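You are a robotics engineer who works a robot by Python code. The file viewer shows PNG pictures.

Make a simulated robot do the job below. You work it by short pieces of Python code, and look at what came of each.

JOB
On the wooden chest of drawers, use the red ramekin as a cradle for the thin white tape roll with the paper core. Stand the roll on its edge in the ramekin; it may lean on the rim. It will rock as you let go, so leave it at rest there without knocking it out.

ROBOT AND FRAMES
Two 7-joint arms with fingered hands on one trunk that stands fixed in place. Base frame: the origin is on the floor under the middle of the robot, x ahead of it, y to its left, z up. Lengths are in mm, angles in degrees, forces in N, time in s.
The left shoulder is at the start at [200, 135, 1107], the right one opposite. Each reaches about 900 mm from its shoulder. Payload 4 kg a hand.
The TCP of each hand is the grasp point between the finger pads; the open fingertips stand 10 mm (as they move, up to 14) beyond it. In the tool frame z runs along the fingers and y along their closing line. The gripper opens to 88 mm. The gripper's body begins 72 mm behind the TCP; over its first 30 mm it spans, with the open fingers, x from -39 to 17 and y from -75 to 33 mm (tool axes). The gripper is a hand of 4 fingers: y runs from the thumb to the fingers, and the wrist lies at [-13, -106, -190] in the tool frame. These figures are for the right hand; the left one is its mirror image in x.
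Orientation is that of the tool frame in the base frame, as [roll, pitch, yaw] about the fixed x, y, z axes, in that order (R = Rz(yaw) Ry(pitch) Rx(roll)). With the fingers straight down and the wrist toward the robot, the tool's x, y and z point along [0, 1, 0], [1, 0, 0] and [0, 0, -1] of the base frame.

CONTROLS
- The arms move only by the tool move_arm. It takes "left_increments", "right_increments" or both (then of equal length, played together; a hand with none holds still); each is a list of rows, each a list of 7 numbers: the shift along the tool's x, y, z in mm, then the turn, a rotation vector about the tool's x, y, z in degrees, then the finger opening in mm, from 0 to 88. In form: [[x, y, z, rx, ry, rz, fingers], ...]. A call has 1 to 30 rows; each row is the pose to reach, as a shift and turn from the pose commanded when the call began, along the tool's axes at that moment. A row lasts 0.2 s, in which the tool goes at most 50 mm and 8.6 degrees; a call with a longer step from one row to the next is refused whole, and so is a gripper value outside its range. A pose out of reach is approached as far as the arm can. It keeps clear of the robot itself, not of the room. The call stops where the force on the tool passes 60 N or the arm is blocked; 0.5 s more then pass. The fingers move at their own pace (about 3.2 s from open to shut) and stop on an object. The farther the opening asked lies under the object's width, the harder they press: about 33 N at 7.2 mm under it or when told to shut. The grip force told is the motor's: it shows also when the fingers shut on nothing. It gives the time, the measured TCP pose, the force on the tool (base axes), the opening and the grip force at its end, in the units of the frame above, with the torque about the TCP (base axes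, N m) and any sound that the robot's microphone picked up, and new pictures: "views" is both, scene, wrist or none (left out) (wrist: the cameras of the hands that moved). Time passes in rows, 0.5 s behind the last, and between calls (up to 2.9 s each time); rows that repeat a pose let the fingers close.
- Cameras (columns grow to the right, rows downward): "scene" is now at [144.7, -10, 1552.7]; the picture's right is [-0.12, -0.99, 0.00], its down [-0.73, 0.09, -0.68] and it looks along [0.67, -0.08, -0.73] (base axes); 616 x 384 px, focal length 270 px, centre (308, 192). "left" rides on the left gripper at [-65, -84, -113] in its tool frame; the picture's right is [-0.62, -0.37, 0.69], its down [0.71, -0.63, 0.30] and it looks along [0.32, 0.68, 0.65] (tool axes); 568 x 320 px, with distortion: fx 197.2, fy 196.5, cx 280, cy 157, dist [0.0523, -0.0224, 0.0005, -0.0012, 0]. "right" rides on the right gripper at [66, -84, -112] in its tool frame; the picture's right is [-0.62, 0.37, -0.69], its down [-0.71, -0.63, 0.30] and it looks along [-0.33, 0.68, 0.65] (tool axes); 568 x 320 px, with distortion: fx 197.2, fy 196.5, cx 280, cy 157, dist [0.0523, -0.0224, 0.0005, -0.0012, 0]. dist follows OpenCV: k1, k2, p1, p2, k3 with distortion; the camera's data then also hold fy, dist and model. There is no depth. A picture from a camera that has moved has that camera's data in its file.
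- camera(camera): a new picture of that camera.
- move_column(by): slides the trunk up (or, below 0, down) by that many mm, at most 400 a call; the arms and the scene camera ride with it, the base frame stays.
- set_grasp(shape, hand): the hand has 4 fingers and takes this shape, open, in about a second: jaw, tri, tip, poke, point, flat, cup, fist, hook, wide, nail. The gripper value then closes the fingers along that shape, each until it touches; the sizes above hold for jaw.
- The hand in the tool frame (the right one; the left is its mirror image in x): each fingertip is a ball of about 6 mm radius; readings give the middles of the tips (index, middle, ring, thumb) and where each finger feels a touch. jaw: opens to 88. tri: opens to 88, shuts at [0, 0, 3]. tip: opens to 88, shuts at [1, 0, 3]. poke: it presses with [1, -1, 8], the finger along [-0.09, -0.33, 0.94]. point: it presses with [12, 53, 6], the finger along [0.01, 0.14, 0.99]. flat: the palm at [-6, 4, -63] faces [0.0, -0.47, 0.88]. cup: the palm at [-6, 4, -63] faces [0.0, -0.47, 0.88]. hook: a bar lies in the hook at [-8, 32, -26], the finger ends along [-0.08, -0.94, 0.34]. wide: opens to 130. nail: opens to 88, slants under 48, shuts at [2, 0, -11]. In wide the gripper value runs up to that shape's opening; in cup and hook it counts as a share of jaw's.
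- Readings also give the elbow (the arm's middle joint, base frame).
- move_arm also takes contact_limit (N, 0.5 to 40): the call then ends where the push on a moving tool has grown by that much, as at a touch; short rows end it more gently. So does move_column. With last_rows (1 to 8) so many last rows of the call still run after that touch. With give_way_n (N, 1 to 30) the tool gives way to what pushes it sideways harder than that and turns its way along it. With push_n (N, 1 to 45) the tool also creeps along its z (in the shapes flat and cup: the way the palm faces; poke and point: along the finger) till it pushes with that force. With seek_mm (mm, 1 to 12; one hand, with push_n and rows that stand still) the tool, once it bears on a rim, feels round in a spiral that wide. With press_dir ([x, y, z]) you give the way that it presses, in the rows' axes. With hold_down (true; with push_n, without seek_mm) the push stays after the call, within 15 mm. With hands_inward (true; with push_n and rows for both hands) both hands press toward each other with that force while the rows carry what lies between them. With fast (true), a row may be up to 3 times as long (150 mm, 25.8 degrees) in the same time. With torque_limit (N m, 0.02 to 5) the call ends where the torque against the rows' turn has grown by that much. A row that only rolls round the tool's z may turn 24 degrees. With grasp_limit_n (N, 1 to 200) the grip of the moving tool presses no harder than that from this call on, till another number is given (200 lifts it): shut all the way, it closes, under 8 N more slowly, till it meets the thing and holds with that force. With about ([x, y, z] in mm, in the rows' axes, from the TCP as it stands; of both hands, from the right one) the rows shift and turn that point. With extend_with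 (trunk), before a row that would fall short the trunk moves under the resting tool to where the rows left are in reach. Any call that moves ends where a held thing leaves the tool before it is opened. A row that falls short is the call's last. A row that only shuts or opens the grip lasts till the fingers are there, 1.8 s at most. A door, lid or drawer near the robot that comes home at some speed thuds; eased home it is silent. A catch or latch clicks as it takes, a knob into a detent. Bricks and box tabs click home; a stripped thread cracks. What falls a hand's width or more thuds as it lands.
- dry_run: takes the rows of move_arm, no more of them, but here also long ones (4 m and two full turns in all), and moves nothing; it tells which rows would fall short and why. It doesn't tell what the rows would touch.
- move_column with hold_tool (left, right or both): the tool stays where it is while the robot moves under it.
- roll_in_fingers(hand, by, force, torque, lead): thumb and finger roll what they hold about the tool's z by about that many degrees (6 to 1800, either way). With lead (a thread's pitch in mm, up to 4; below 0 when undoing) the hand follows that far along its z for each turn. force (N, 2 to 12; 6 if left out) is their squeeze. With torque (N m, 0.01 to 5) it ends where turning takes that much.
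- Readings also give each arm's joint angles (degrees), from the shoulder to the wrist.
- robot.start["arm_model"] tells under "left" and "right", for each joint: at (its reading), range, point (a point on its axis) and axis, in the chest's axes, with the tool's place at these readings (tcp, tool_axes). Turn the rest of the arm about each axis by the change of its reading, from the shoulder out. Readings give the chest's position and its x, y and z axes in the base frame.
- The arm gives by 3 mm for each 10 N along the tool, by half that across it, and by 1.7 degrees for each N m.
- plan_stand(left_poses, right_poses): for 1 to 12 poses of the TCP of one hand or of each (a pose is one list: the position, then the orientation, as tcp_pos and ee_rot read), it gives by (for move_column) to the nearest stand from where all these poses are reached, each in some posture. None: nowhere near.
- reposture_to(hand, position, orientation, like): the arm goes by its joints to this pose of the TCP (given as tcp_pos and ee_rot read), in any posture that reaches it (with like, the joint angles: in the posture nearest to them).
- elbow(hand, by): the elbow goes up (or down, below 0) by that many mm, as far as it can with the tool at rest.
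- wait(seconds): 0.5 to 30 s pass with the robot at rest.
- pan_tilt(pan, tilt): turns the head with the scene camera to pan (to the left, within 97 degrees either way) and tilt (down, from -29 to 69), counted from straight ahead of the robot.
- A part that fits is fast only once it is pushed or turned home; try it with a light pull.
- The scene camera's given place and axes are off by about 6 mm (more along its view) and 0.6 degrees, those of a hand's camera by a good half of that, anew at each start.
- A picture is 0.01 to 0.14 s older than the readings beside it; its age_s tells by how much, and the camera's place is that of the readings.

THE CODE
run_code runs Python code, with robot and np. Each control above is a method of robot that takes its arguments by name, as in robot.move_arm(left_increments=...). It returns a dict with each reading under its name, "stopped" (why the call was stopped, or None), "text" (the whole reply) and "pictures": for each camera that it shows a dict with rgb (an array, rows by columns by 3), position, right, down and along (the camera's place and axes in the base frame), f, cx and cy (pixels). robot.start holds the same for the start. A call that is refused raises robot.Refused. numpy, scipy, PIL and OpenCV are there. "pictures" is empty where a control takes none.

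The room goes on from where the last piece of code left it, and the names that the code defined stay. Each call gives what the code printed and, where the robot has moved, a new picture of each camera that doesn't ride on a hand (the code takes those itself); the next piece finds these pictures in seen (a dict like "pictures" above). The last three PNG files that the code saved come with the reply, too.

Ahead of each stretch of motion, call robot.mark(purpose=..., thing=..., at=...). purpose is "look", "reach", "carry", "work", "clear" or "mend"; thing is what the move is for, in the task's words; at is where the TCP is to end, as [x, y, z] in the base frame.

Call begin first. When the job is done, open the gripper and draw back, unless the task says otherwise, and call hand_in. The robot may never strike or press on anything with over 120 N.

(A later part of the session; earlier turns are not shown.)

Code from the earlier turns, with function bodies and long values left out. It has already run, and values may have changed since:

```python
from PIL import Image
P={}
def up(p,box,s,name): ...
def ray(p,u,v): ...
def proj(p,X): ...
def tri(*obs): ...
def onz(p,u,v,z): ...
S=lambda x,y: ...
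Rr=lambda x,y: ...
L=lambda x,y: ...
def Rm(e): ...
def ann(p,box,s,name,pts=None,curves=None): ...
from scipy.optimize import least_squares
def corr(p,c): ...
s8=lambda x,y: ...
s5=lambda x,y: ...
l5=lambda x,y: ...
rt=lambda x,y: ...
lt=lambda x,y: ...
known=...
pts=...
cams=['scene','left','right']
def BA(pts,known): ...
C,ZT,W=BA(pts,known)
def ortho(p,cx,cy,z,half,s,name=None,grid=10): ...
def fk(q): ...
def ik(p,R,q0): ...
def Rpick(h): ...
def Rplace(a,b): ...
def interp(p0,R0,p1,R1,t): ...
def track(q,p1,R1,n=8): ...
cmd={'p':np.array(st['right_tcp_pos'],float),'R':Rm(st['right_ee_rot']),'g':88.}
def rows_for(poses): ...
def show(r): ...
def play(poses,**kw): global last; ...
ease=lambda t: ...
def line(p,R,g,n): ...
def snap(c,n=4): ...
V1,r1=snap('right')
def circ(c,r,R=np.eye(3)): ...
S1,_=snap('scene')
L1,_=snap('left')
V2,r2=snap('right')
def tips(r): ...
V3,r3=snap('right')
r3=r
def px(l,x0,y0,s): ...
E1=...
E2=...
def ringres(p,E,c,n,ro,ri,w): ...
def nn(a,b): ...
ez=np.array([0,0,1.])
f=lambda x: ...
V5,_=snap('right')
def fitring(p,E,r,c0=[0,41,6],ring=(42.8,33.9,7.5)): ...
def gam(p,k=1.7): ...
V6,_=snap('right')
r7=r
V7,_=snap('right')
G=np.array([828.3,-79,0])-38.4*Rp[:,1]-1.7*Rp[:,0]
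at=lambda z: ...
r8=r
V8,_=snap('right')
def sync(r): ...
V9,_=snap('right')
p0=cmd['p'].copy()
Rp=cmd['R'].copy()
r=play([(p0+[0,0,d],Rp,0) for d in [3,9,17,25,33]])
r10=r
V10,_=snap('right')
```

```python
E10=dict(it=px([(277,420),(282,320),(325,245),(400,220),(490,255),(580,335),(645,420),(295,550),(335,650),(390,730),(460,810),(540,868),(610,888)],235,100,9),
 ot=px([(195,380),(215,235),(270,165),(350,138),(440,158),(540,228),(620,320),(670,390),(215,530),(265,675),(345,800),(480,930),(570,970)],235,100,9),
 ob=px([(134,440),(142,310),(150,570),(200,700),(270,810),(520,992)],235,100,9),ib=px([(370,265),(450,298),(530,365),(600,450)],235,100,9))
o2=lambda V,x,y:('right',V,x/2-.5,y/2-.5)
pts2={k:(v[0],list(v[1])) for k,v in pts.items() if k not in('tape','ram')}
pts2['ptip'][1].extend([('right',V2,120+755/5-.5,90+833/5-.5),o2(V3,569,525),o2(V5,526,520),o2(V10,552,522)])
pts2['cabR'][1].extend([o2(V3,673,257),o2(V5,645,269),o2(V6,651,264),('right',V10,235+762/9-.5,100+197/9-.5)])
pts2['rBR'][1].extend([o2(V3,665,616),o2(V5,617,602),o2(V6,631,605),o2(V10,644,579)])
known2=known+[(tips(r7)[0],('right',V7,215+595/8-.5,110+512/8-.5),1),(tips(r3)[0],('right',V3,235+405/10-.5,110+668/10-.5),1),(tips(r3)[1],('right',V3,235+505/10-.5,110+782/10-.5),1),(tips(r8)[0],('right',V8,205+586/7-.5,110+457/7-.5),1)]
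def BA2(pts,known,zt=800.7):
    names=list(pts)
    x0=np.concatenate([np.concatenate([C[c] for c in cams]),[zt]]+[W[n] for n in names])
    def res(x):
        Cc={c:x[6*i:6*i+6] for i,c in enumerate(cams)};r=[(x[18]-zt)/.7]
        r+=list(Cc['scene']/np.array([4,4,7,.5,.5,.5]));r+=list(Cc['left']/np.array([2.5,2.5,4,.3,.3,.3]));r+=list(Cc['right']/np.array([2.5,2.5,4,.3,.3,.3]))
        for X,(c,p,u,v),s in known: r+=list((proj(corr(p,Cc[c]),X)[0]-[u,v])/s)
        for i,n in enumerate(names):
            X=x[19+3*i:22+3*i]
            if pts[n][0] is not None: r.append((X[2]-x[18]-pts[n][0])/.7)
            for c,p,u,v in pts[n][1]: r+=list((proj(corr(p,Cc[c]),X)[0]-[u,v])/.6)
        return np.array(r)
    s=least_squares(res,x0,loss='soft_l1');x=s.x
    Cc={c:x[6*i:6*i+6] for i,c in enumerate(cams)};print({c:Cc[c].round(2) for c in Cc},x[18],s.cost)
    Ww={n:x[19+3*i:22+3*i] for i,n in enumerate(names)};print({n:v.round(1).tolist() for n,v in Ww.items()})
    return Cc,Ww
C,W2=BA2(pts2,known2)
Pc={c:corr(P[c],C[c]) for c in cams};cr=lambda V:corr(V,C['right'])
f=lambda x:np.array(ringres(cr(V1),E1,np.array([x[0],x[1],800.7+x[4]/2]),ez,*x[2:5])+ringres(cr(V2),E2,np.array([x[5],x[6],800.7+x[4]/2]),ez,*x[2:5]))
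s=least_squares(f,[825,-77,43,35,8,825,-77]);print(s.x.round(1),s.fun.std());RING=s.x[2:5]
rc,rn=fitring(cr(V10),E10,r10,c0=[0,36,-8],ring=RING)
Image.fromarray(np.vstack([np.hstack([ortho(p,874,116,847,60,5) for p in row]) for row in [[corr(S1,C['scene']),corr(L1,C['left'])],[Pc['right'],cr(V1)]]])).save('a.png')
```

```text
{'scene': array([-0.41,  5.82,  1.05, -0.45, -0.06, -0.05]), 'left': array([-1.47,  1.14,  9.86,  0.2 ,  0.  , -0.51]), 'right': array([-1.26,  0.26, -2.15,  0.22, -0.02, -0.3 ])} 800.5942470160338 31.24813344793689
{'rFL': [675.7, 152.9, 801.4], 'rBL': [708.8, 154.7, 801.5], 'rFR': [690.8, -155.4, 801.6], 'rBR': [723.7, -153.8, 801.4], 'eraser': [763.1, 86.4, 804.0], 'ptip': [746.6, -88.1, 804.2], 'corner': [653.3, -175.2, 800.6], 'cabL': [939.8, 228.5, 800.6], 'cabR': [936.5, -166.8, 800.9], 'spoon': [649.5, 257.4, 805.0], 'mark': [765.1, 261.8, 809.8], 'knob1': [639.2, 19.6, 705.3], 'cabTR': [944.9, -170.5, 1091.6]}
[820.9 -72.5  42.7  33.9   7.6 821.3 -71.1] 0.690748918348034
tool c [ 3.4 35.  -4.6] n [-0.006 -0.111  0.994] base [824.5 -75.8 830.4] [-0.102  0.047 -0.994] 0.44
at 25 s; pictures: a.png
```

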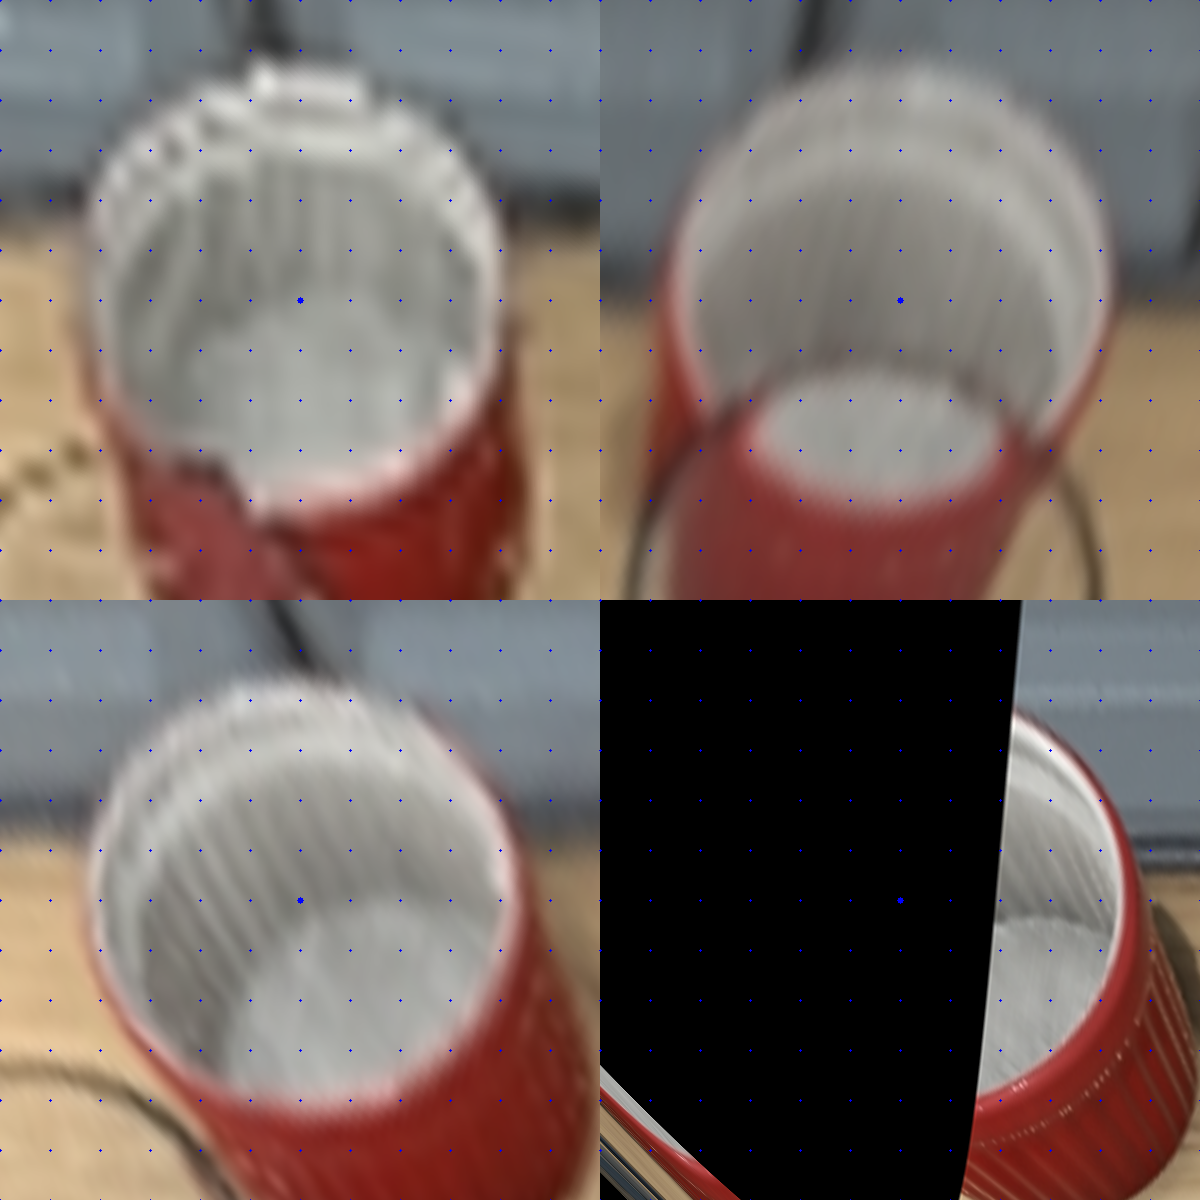

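```python
def ringframe(n):
    y=np.array([0,1.,0]);y=y-n*(y@n);y/=np.linalg.norm(y);return np.stack([np.cross(y,n),y,n],1)
RAM=np.array([875,116,848.]);A,B=72,15
Rt=Rplace(A,B)@ringframe(rn).T
sync(r10)
c0=cmd['p']+cmd['R']@rc;c3=RAM+[0,0,54];c1=c0+[0,10,70];c2=c3+[-15,-70,35]
path=[];q=np.array(r10['right_joint angles'])
for t in np.linspace(0,1,23)[1:]:
    s=ease(t);c=(1-s)**3*c0+3*s*(1-s)**2*c1+3*s*s*(1-s)*c2+s**3*c3
    R=interp(c0,cmd['R'],c3,Rt,s)[1];p=c-R@rc;path.append((p,R,0))
    q,e=ik(p,R,q);rg=circ(c,43,R@ringframe(rn));near=np.linalg.norm(rg[:,:2]-RAM[:2],axis=1)<55
    print(p.round(),'low',rg[:,2].min().round(),near.any(),'cam',(p+R@[66,-84,-112]).round(),'wr',(p+R@[-13,-106,-190]).round(),q.round())
print(robot.dry_run(right_increments=rows_for(path))['text'])
```

```text
[792. -62. 827.] low 827.0 False cam [749.  35. 940.] wr [ 693.  -25. 1018.] [-39.  64. -38.  95.  60.   6.  -4.]
[792. -61. 831.] low 829.0 False cam [752.  34. 947.] wr [ 695.  -27. 1024.] [-38.  63. -39.  95.  60.   7.  -3.]
[793. -58. 838.] low 833.0 False cam [756.  32. 958.] wr [ 698.  -31. 1032.] [-38.  62. -39.  95.  60.  10.  -2.]
[794. -55. 846.] low 838.0 False cam [762.  30. 972.] wr [ 703.  -34. 1043.] [-38.  62. -40.  94.  61.  13.   0.]
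[795. -49. 856.] low 844.0 False cam [769.  29. 987.] wr [ 708.  -38. 1056.] [-38.  61. -41.  94.  61.  17.   3.]
[798. -42. 867.] low 850.0 False cam [ 777.   27. 1004.] wr [ 715.  -42. 1069.] [-37.  60. -41.  92.  61.  21.   7.]
[801. -33. 879.] low 856.0 False cam [ 787.   25. 1022.] wr [ 722.  -46. 1081.] [-36.  59. -42.  91.  62.  26.  10.]
[805. -22. 890.] low 861.0 False cam [ 797.   24. 1038.] wr [ 729.  -49. 1093.] [-36.  58. -42.  89.  62.  30.  15.]
[810.  -9. 901.] low 866.0 False cam [ 808.   22. 1053.] wr [ 736.  -51. 1102.] [-34.  58. -41.  87.  63.  34.  19.]
[816.   5. 912.] low 870.0 False cam [ 818.   21. 1066.] wr [ 744.  -52. 1109.] [-33.  57. -40.  85.  65.  38.  23.]
[822.  21. 921.] low 873.0 False cam [ 829.   20. 1076.] wr [ 750.  -52. 1114.] [-32.  57. -39.  83.  67.  41.  28.]
[828.  36. 929.] low 875.0 False cam [ 838.   20. 1082.] wr [ 756.  -51. 1115.] [-31.  57. -38.  82.  69.  44.  32.]
[834.  51. 934.] low 876.0 False cam [ 847.   19. 1085.] wr [ 761.  -49. 1113.] [-30.  57. -36.  80.  72.  45.  35.]
[841.  66. 939.] low 876.0 True cam [ 854.   19. 1085.] wr [ 765.  -47. 1109.] [-28.  58. -34.  79.  75.  46.  38.]
[846.  80. 941.] low 875.0 True cam [ 860.   19. 1082.] wr [ 767.  -44. 1102.] [-27.  58. -32.  78.  78.  47.  41.]
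[852.  92. 942.] low 873.0 True cam [ 864.   18. 1077.] wr [ 769.  -40. 1093.] [-26.  59. -29.  77.  82.  47.  43.]
[856. 103. 941.] low 870.0 True cam [ 867.   18. 1070.] wr [ 769.  -37. 1084.] [-26.  60. -27.  77.  85.  47.  44.]
[860. 112. 940.] low 867.0 True cam [ 869.   18. 1063.] wr [ 769.  -33. 1075.] [-25.  60. -26.  77.  88.  47.  45.]
[862. 119. 938.] low 864.0 True cam [ 870.   19. 1056.] wr [ 769.  -30. 1066.] [-24.  61. -24.  77.  91.  47.  45.]
[864. 124. 936.] low 861.0 True cam [ 871.   19. 1049.] wr [ 768.  -28. 1059.] [-24.  61. -23.  76.  94.  46.  45.]
[866. 127. 935.] low 860.0 True cam [ 871.   19. 1045.] wr [ 767.  -27. 1054.] [-24.  62. -22.  76.  95.  46.  45.]
[866. 128. 934.] low 859.0 True cam [ 871.   19. 1044.] wr [ 767.  -26. 1053.] [-23.  62. -22.  76.  96.  46.  45.]
every row is in reach
right fingertips at the last pose, as now bent (base frame): [[868.0, 116.0, 930.0], [843.0, 85.0, 940.0], [828.0, 84.0, 939.0], [862.0, 118.0, 947.0]]
at 25 s; pictures: scene
```

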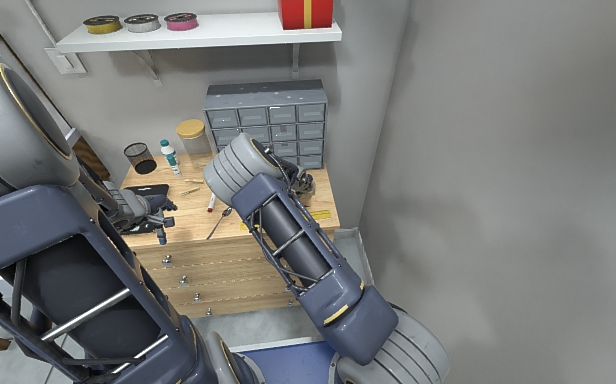

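```python
robot.mark(purpose="carry",thing="thin white tape roll into the red ramekin",at=[866,128,890])
r=play(path);r11=r
V11,_=snap('right');L11,_=snap('left');S11,_=snap('scene')
up(V11,(0,0,568,320),2,'a.png');up(gam(V11,1.2),(225,70,345,220),7,'b.png');up(L11,(270,0,420,120),7,'c.png')
```

```text
stopped None
time_s 29.7
right_tcp_pos [866.4, 127.6, 935.5]
right_ee_rot [-96.1, -15.4, -18.8]
right_force [0.0, 0.1, -0.2]
right_wrist_torque [0.04, 0.02, 0.01]
right_gripper_width 5.4
right_finger_force 6.3
right_shape nail
right_fingertips [[2.1, 6.7, -10.7], [-8.2, -1.9, -48.6], [-21.4, -2.9, -55.1], [1.7, -11.8, -11.9]]
right_touch [[0.6, 3.0, -7.9], None, None, [1.4, -7.3, -9.7]]
right_joint angles [-24.0, 61.2, -22.5, 77.4, 97.0, 46.4, 44.1]
right_elbow [509.2, -14.8, 1248.7]
right joints allow a turn about the tool's z of [70.0, -170.0]
chest position [201.6, 1.6, 1104.0]
at 30 s; pictures: scene, a.png, b.png, c.png
```

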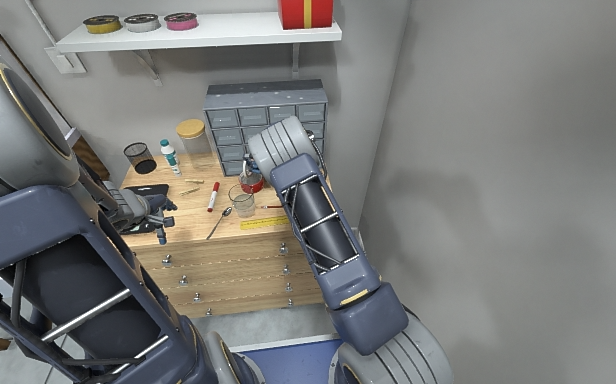

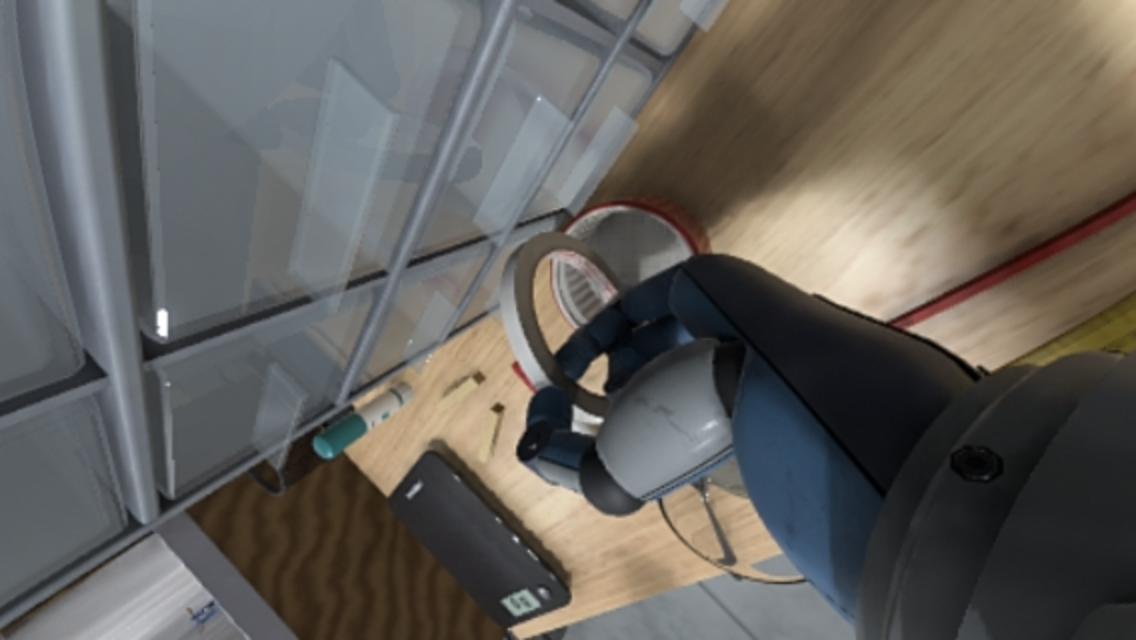

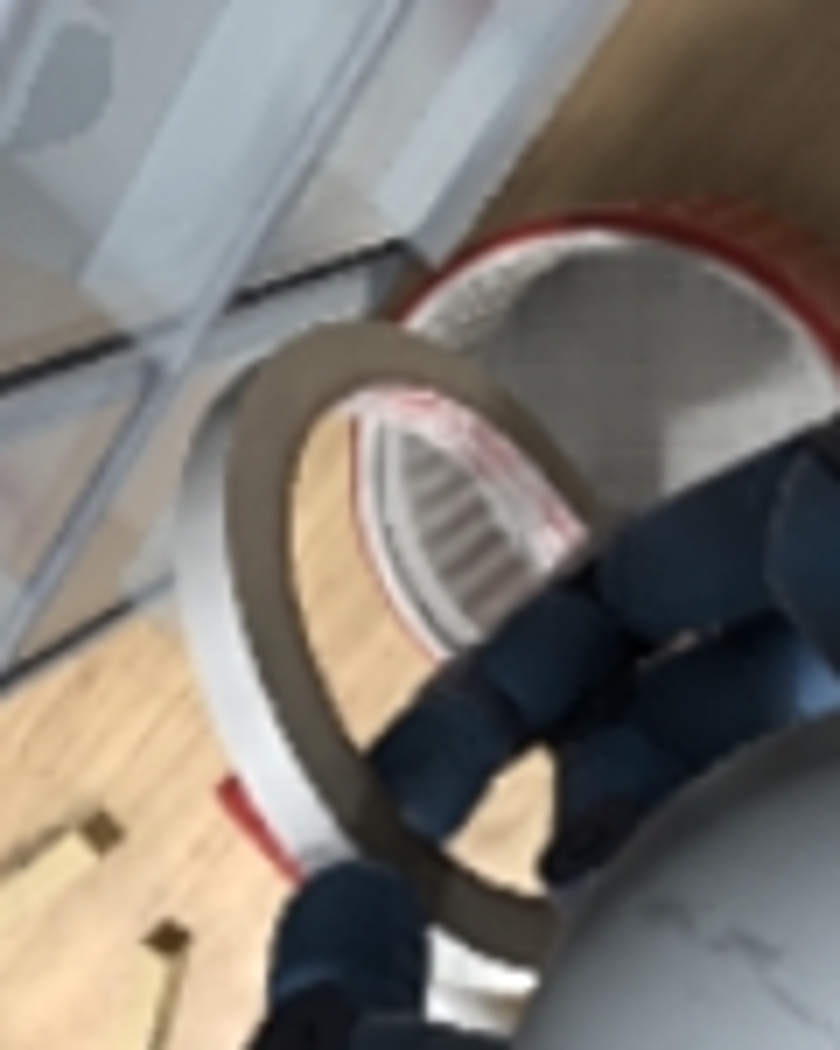

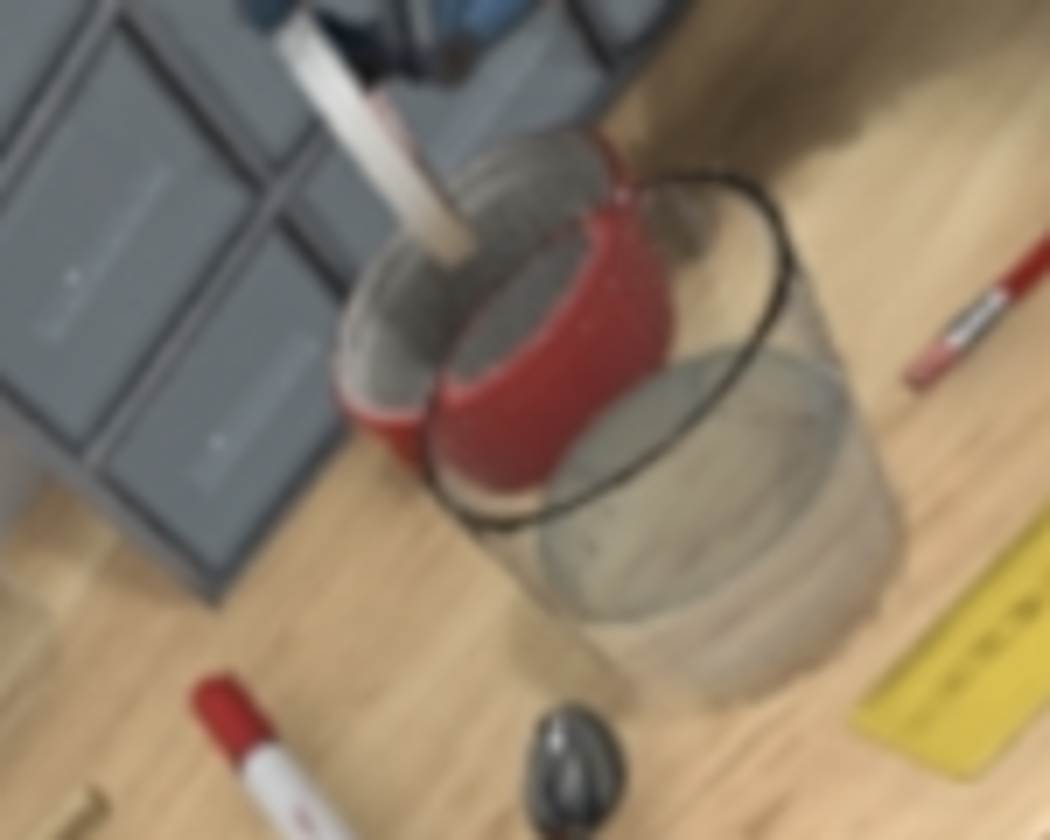

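```python
E11=dict(it=px([(292,520),(305,440),(345,398),(390,384),(450,405),(520,460),(580,525),(300,620),(325,690),(360,748),(480,880),(535,897)],225,70,7),
 ot=px([(226,500),(235,410),(280,345),(350,320),(430,338),(500,390),(560,460),(600,515),(240,610),(275,715),(340,825),(440,928),(520,966)],225,70,7),
 ob=px([(174,540),(188,440),(195,670),(230,770),(290,862)],225,70,7),ib=px([(400,424),(450,456),(500,505),(540,560)],225,70,7))
rc,rn=fitring(cr(V11),E11,r11,c0=[0,36,-8],ring=RING)
R11=Rm(r11['right_ee_rot']);cw=r11['right_tcp_pos']+R11@rc;Fw=R11@ringframe(rn)
rim11=px([(405,322),(450,278),(520,240),(600,227),(680,243),(750,282),(805,340),(832,385),(357,440),(360,520),(385,590),(430,650)],225,70,7)
rim1=px([(240,2),(320,48),(400,88),(480,113),(540,118),(590,102),(613,60),(606,10)],0,0,3)
def rimres(p,l,x): return [np.linalg.norm(onz(p,u,v,x[2])[:2]-x[:2])-x[3] for u,v in l]
s=least_squares(lambda x:rimres(cr(V11),rim11,x)+rimres(cr(V1),rim1,x),[875,116,848,43]);print(s.x.round(1),s.fun.std());RM=s.x
for z in [846,848]:
    s=least_squares(lambda x:rimres(cr(V11),rim11,np.array([x[0],x[1],z,x[2]])),[875,116,43]);print(z,s.x.round(1),s.fun.std())
def curves(cw,Fw): return [circ(cw+Fw[:,2]*3.8,42.7,Fw),circ(cw-Fw[:,2]*3.8,42.7,Fw),circ(RM[:3],RM[3]),np.linspace(RM[:3]-[0,0,45],RM[:3]+[0,0,100],5)]
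ann(corr(L11,C['left']),(300,0,390,80),11,'a.png',curves=curves(cw,Fw))
ann(corr(S11,C['scene']),(225,140,285,200),15,'b.png',curves=curves(cw,Fw))
ann(cr(V11),(235,80,375,220),7,'c.png',curves=curves(cw,Fw))
```

```text
tool c [ 3.9 34.5 -6.7] n [-0.016 -0.115  0.993] base [875.1 113.7 904.2] [0.305 0.952 0.005] 0.52
[876.2 118.5 844.2  44. ] 1.0088832468161506
846 [877.2 118.   42.6] 0.45116963616997036
848 [877.1 117.   42.2] 0.4466534237449551
at 30 s; pictures: a.png, b.png, c.png
```

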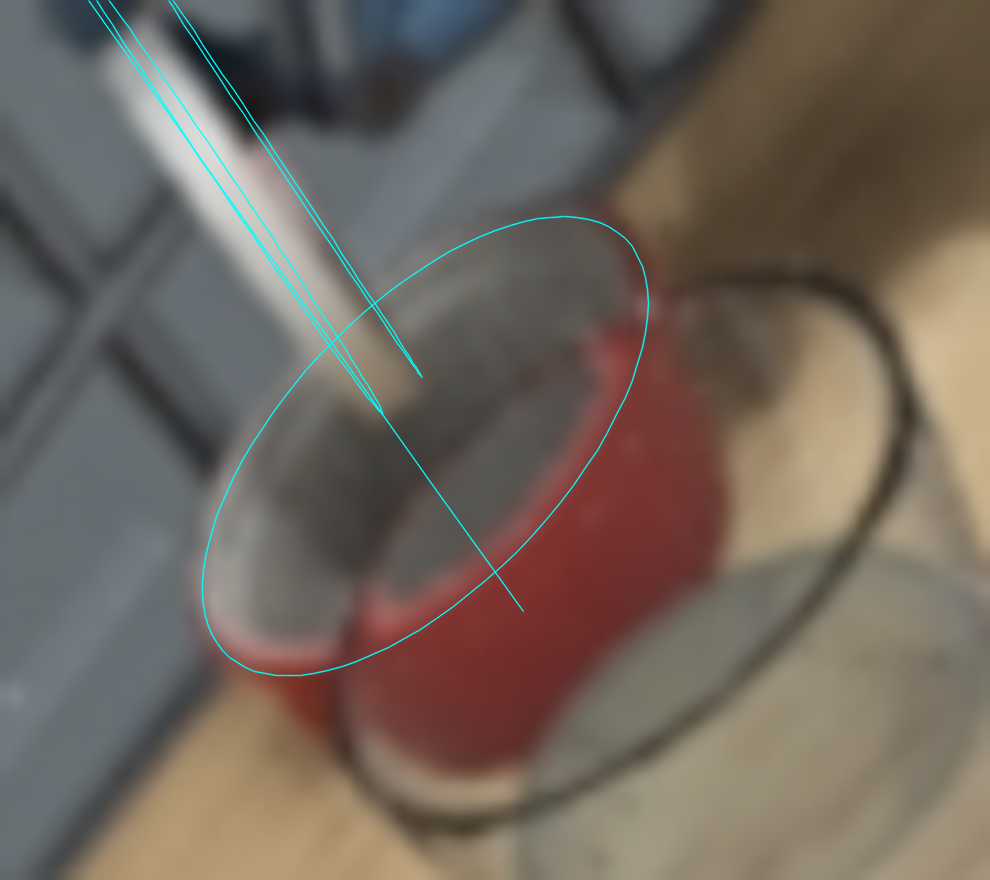

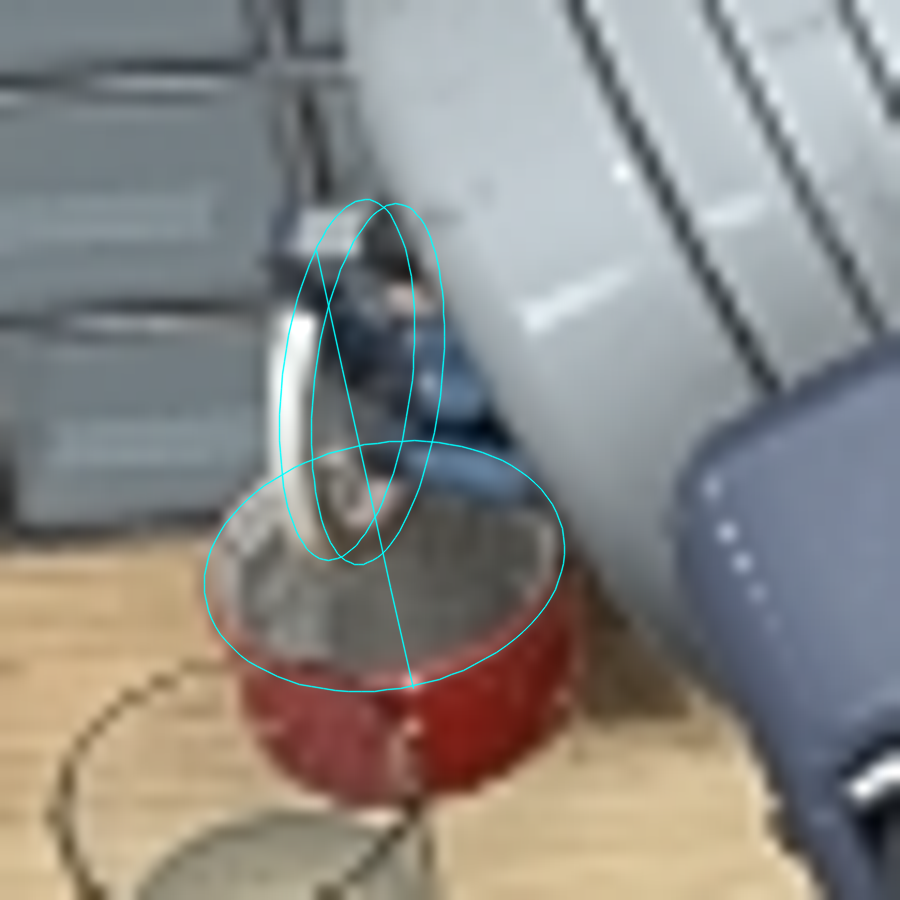

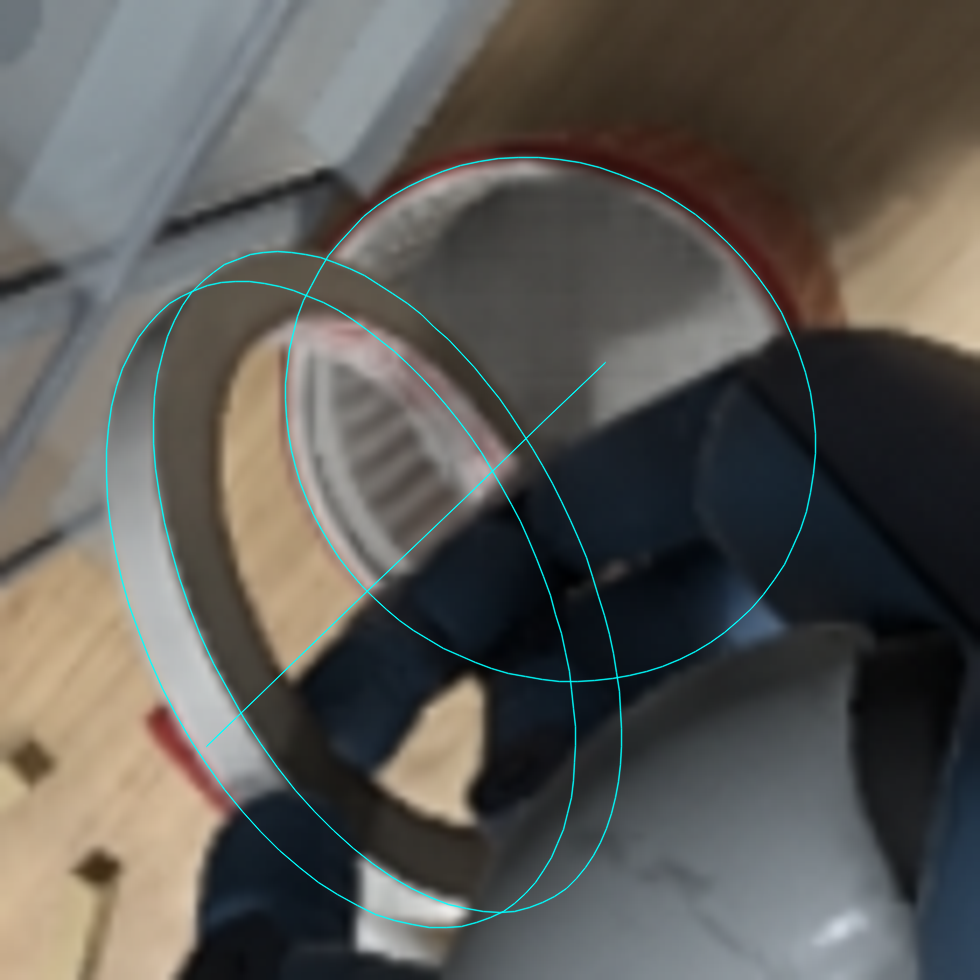

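```python
rc=np.array([2.6,37,-4.5])
c=cmd['p']+cmd['R']@rc;Rt=Rplace(71,8)@ringframe(rn).T
ct=c+[2,0.3,-32]
r=play(line(ct-Rt@rc,Rt,0,7));r12=r
V12,_=snap('right');L12,_=snap('left');S12,_=snap('scene')
R12=Rm(r['right_ee_rot']);cw=r['right_tcp_pos']+R12@rc;Fw=R12@ringframe(rn);RM=np.array([877.2,117.5,847,42.5]);print(cw,Fw[:,2])
ann(corr(L12,C['left']),(300,0,390,80),11,'a.png',curves=curves(cw,Fw))
ann(corr(S12,C['scene']),(225,140,285,200),15,'b.png',curves=curves(cw,Fw))
ann(cr(V12),(225,80,365,220),7,'c.png',curves=curves(cw,Fw))
```

```text
stopped None
time_s 31.3
right_tcp_pos [873.0, 126.3, 903.3]
right_ee_rot [-96.9, -8.3, -20.0]
right_force [0.6, 0.3, -1.0]
right_wrist_torque [-0.04, -0.01, 0.01]
right_gripper_width 5.4
right_finger_force 6.0
right_shape nail
right_fingertips [[2.1, 6.7, -10.7], [-8.2, -1.9, -48.6], [-21.4, -2.9, -55.1], [1.7, -11.8, -11.9]]
right_touch [[1.3, 3.2, -7.9], None, None, [0.7, -7.8, -10.0]]
right_joint angles [-22.5, 66.3, -22.3, 71.0, 92.0, 48.9, 55.0]
right_elbow [523.3, -17.7, 1217.8]
right joints allow a turn about the tool's z of [50.0, -170.0]
chest position [201.6, 1.6, 1104.0]
[877.27874632 115.25821008 867.86299667] [ 0.32771477  0.94475111 -0.00695428]
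at 31 s; pictures: scene, a.png, b.png, c.png
```

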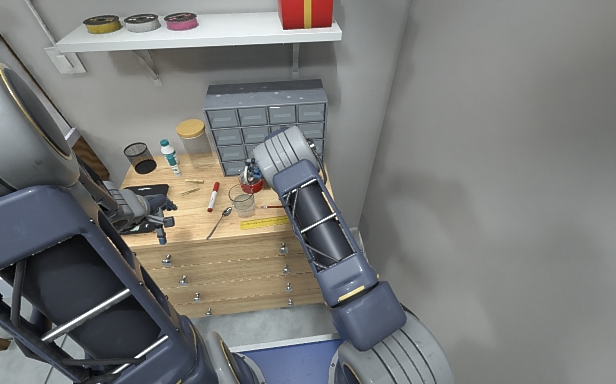

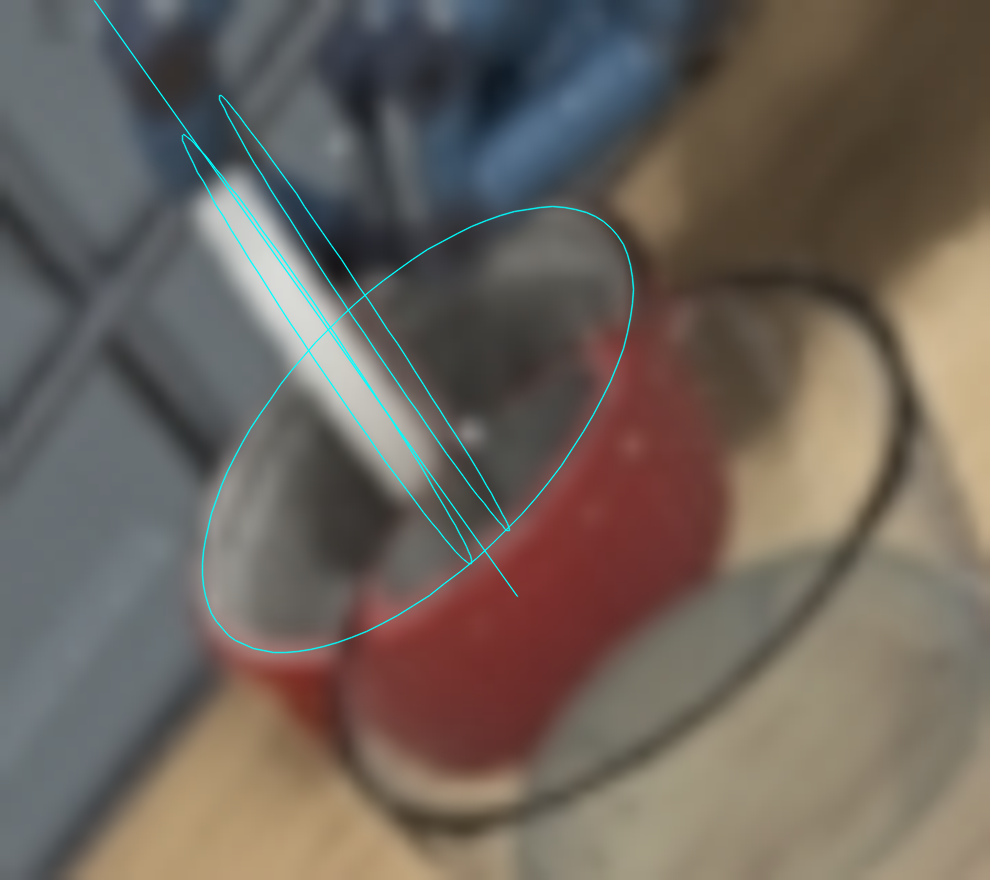

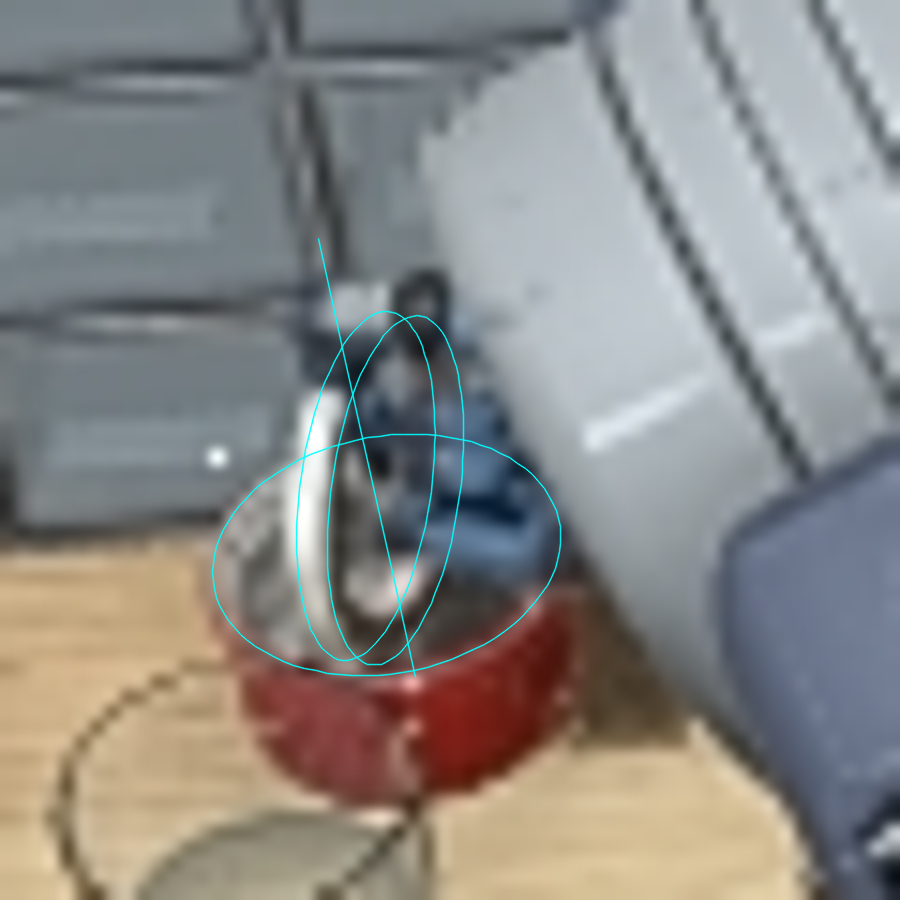

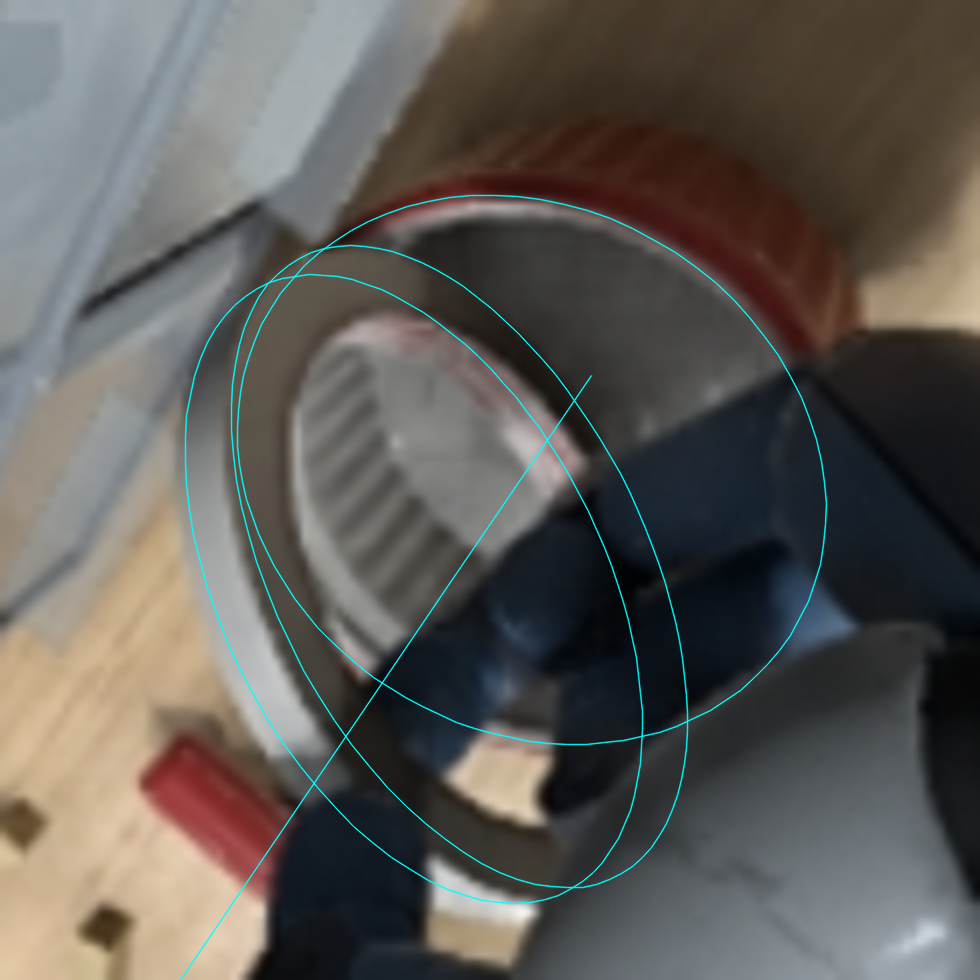

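```python
p0=cmd['p'].copy()
r=play([(p0+[0,0,-d],Rt,0) for d in [2.5,5,7]+list(np.arange(8.2,19,1.2))],contact_limit=1.8);r13=r
def look3(r):
    global V,Lx,Sx
    V,_=snap('right');Lx,_=snap('left');Sx,_=snap('scene')
    ax=[np.linspace(RM[:3]-[0,0,45],RM[:3]+[0,0,100],5)]
    ann(corr(Lx,C['left']),(300,0,390,80),11,'a.png',curves=ax)
    up(Sx,(225,140,285,200),15,'b.png');up(gam(V,1.4),(215,80,365,240),6,'c.png')
look3(r);print(r['right_tcp_pos']+Rm(r['right_ee_rot'])@rc)
```

```text
stopped stopped in row 4 (right hand): the force on the tool changed by as much as was asked; the commanded pose now lies on the row's line, as far along as the tool got
time_s 32.7
right_tcp_pos [873.2, 126.8, 898.3]
right_ee_rot [-96.8, -8.3, -20.1]
right_force [0.7, -0.8, 0.2]
right_wrist_torque [-0.02, -0.01, -0.01]
right_gripper_width 5.3
right_finger_force 5.7
right_shape nail
right_fingertips [[3.7, 5.4, -11.4], [-8.2, -1.9, -48.6], [-21.4, -2.9, -55.1], [1.7, -11.8, -11.9]]
right_touch [[1.0, 2.0, -7.9], None, None, [0.1, -6.4, -10.5]]
right_joint angles [-22.3, 66.7, -21.9, 70.9, 92.3, 48.6, 54.4]
right_elbow [522.6, -15.8, 1219.3]
right joints allow a turn about the tool's z of [50.0, -170.0]
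chest position [201.6, 1.6, 1104.0]
[877.48328174 115.8093216  862.84765895]
at 33 s; pictures: scene, a.png, b.png, c.png
```

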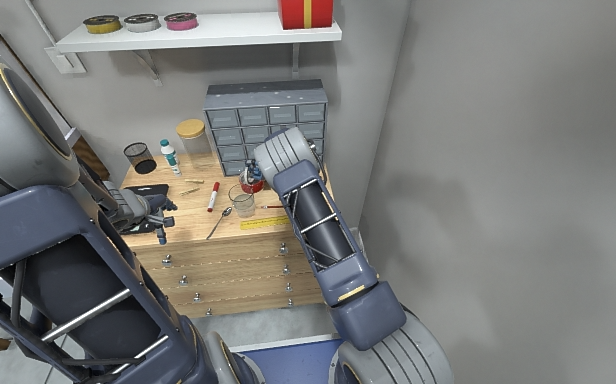

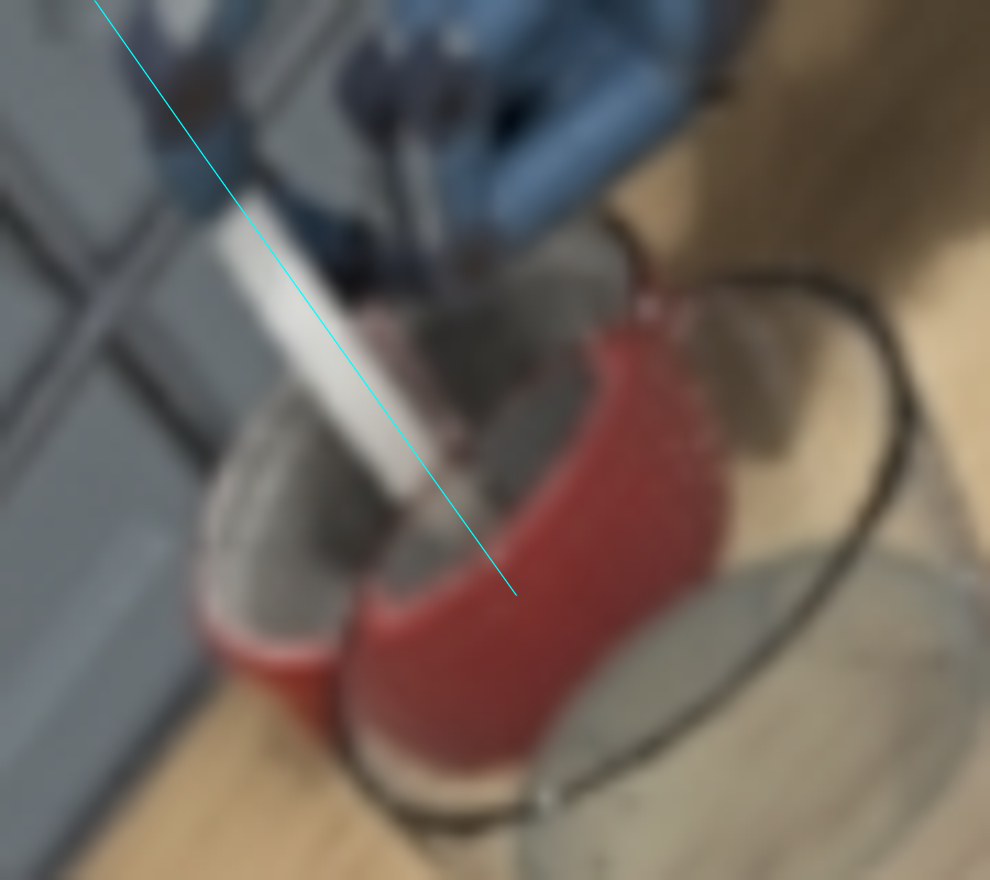

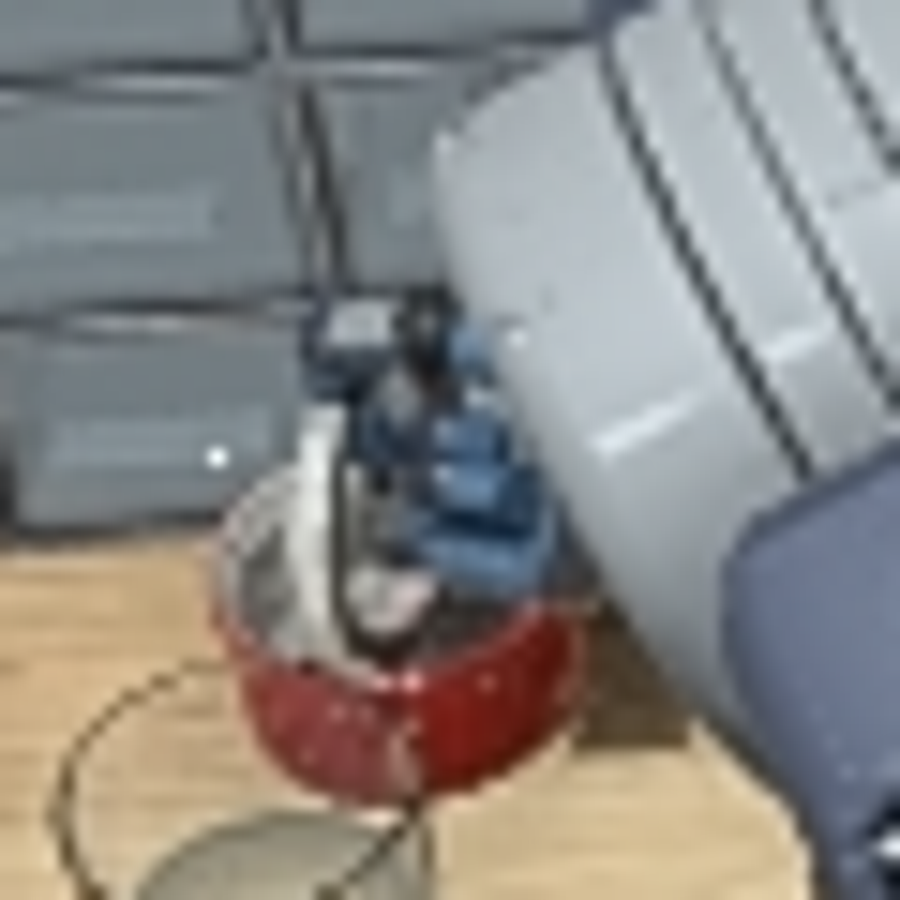

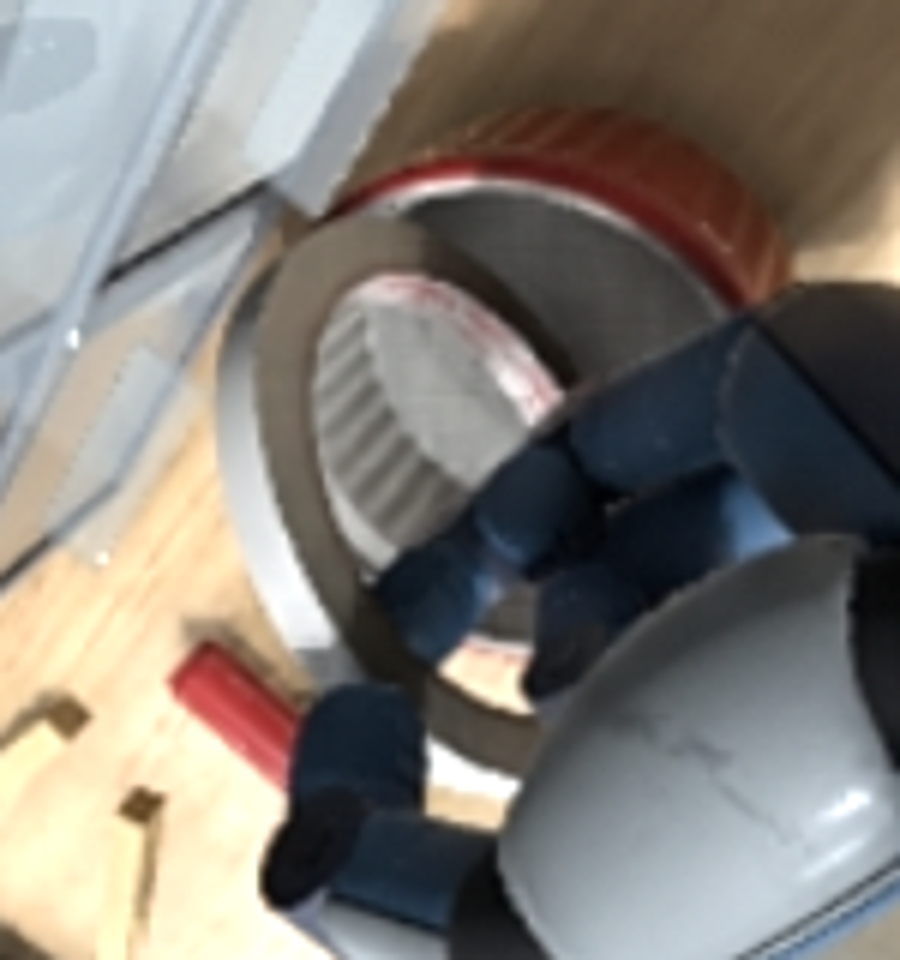

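```python
V13,L13,S13=V,Lx,Sx
E13=dict(it=px([(312,390),(320,325),(352,284),(390,271),(440,286),(500,333),(555,393),(322,475),(345,540),(372,582),(480,694),(525,712)],215,80,6),
 ot=px([(255,370),(263,295),(302,238),(360,214),(430,229),(490,273),(545,335),(268,465),(298,550),(355,648),(440,740),(505,772)],215,80,6),
 ob=px([(215,410),(226,325),(232,515),(262,600),(305,675)],215,80,6),ib=px([(400,306),(440,330),(485,372),(520,422)],215,80,6))
fitring(cr(V13),E13,r13,c0=[0,36,-8],ring=RING)
rim13=px([(390,203),(440,180),(500,176),(560,185),(620,208),(680,250),(730,303),(480,647),(520,655)],215,80,6)
for z in [846,848]:
    s=least_squares(lambda x:rimres(cr(V13),rim13,np.array([x[0],x[1],z,x[2]])),[875,116,43]);print(z,s.x.round(1),s.fun.std())
Image.fromarray(np.hstack([ortho(corr(p,C['left']),877,117,847,60,4) for p in [L11,L12,L13]])).save('a.png')
up(gam(V13,2),(240,95,310,165),13,'b.png')
```

```text
tool c [ 3.3 32.6 -7.7] n [-0.005 -0.117  0.993] base [876.6 113.3 867.6] [ 0.339  0.941 -0.002] 0.63
846 [874.8 116.   43. ] 0.375226714327946
848 [875.  114.7  42.4] 0.37053935531448984
at 33 s; pictures: a.png, b.png
```

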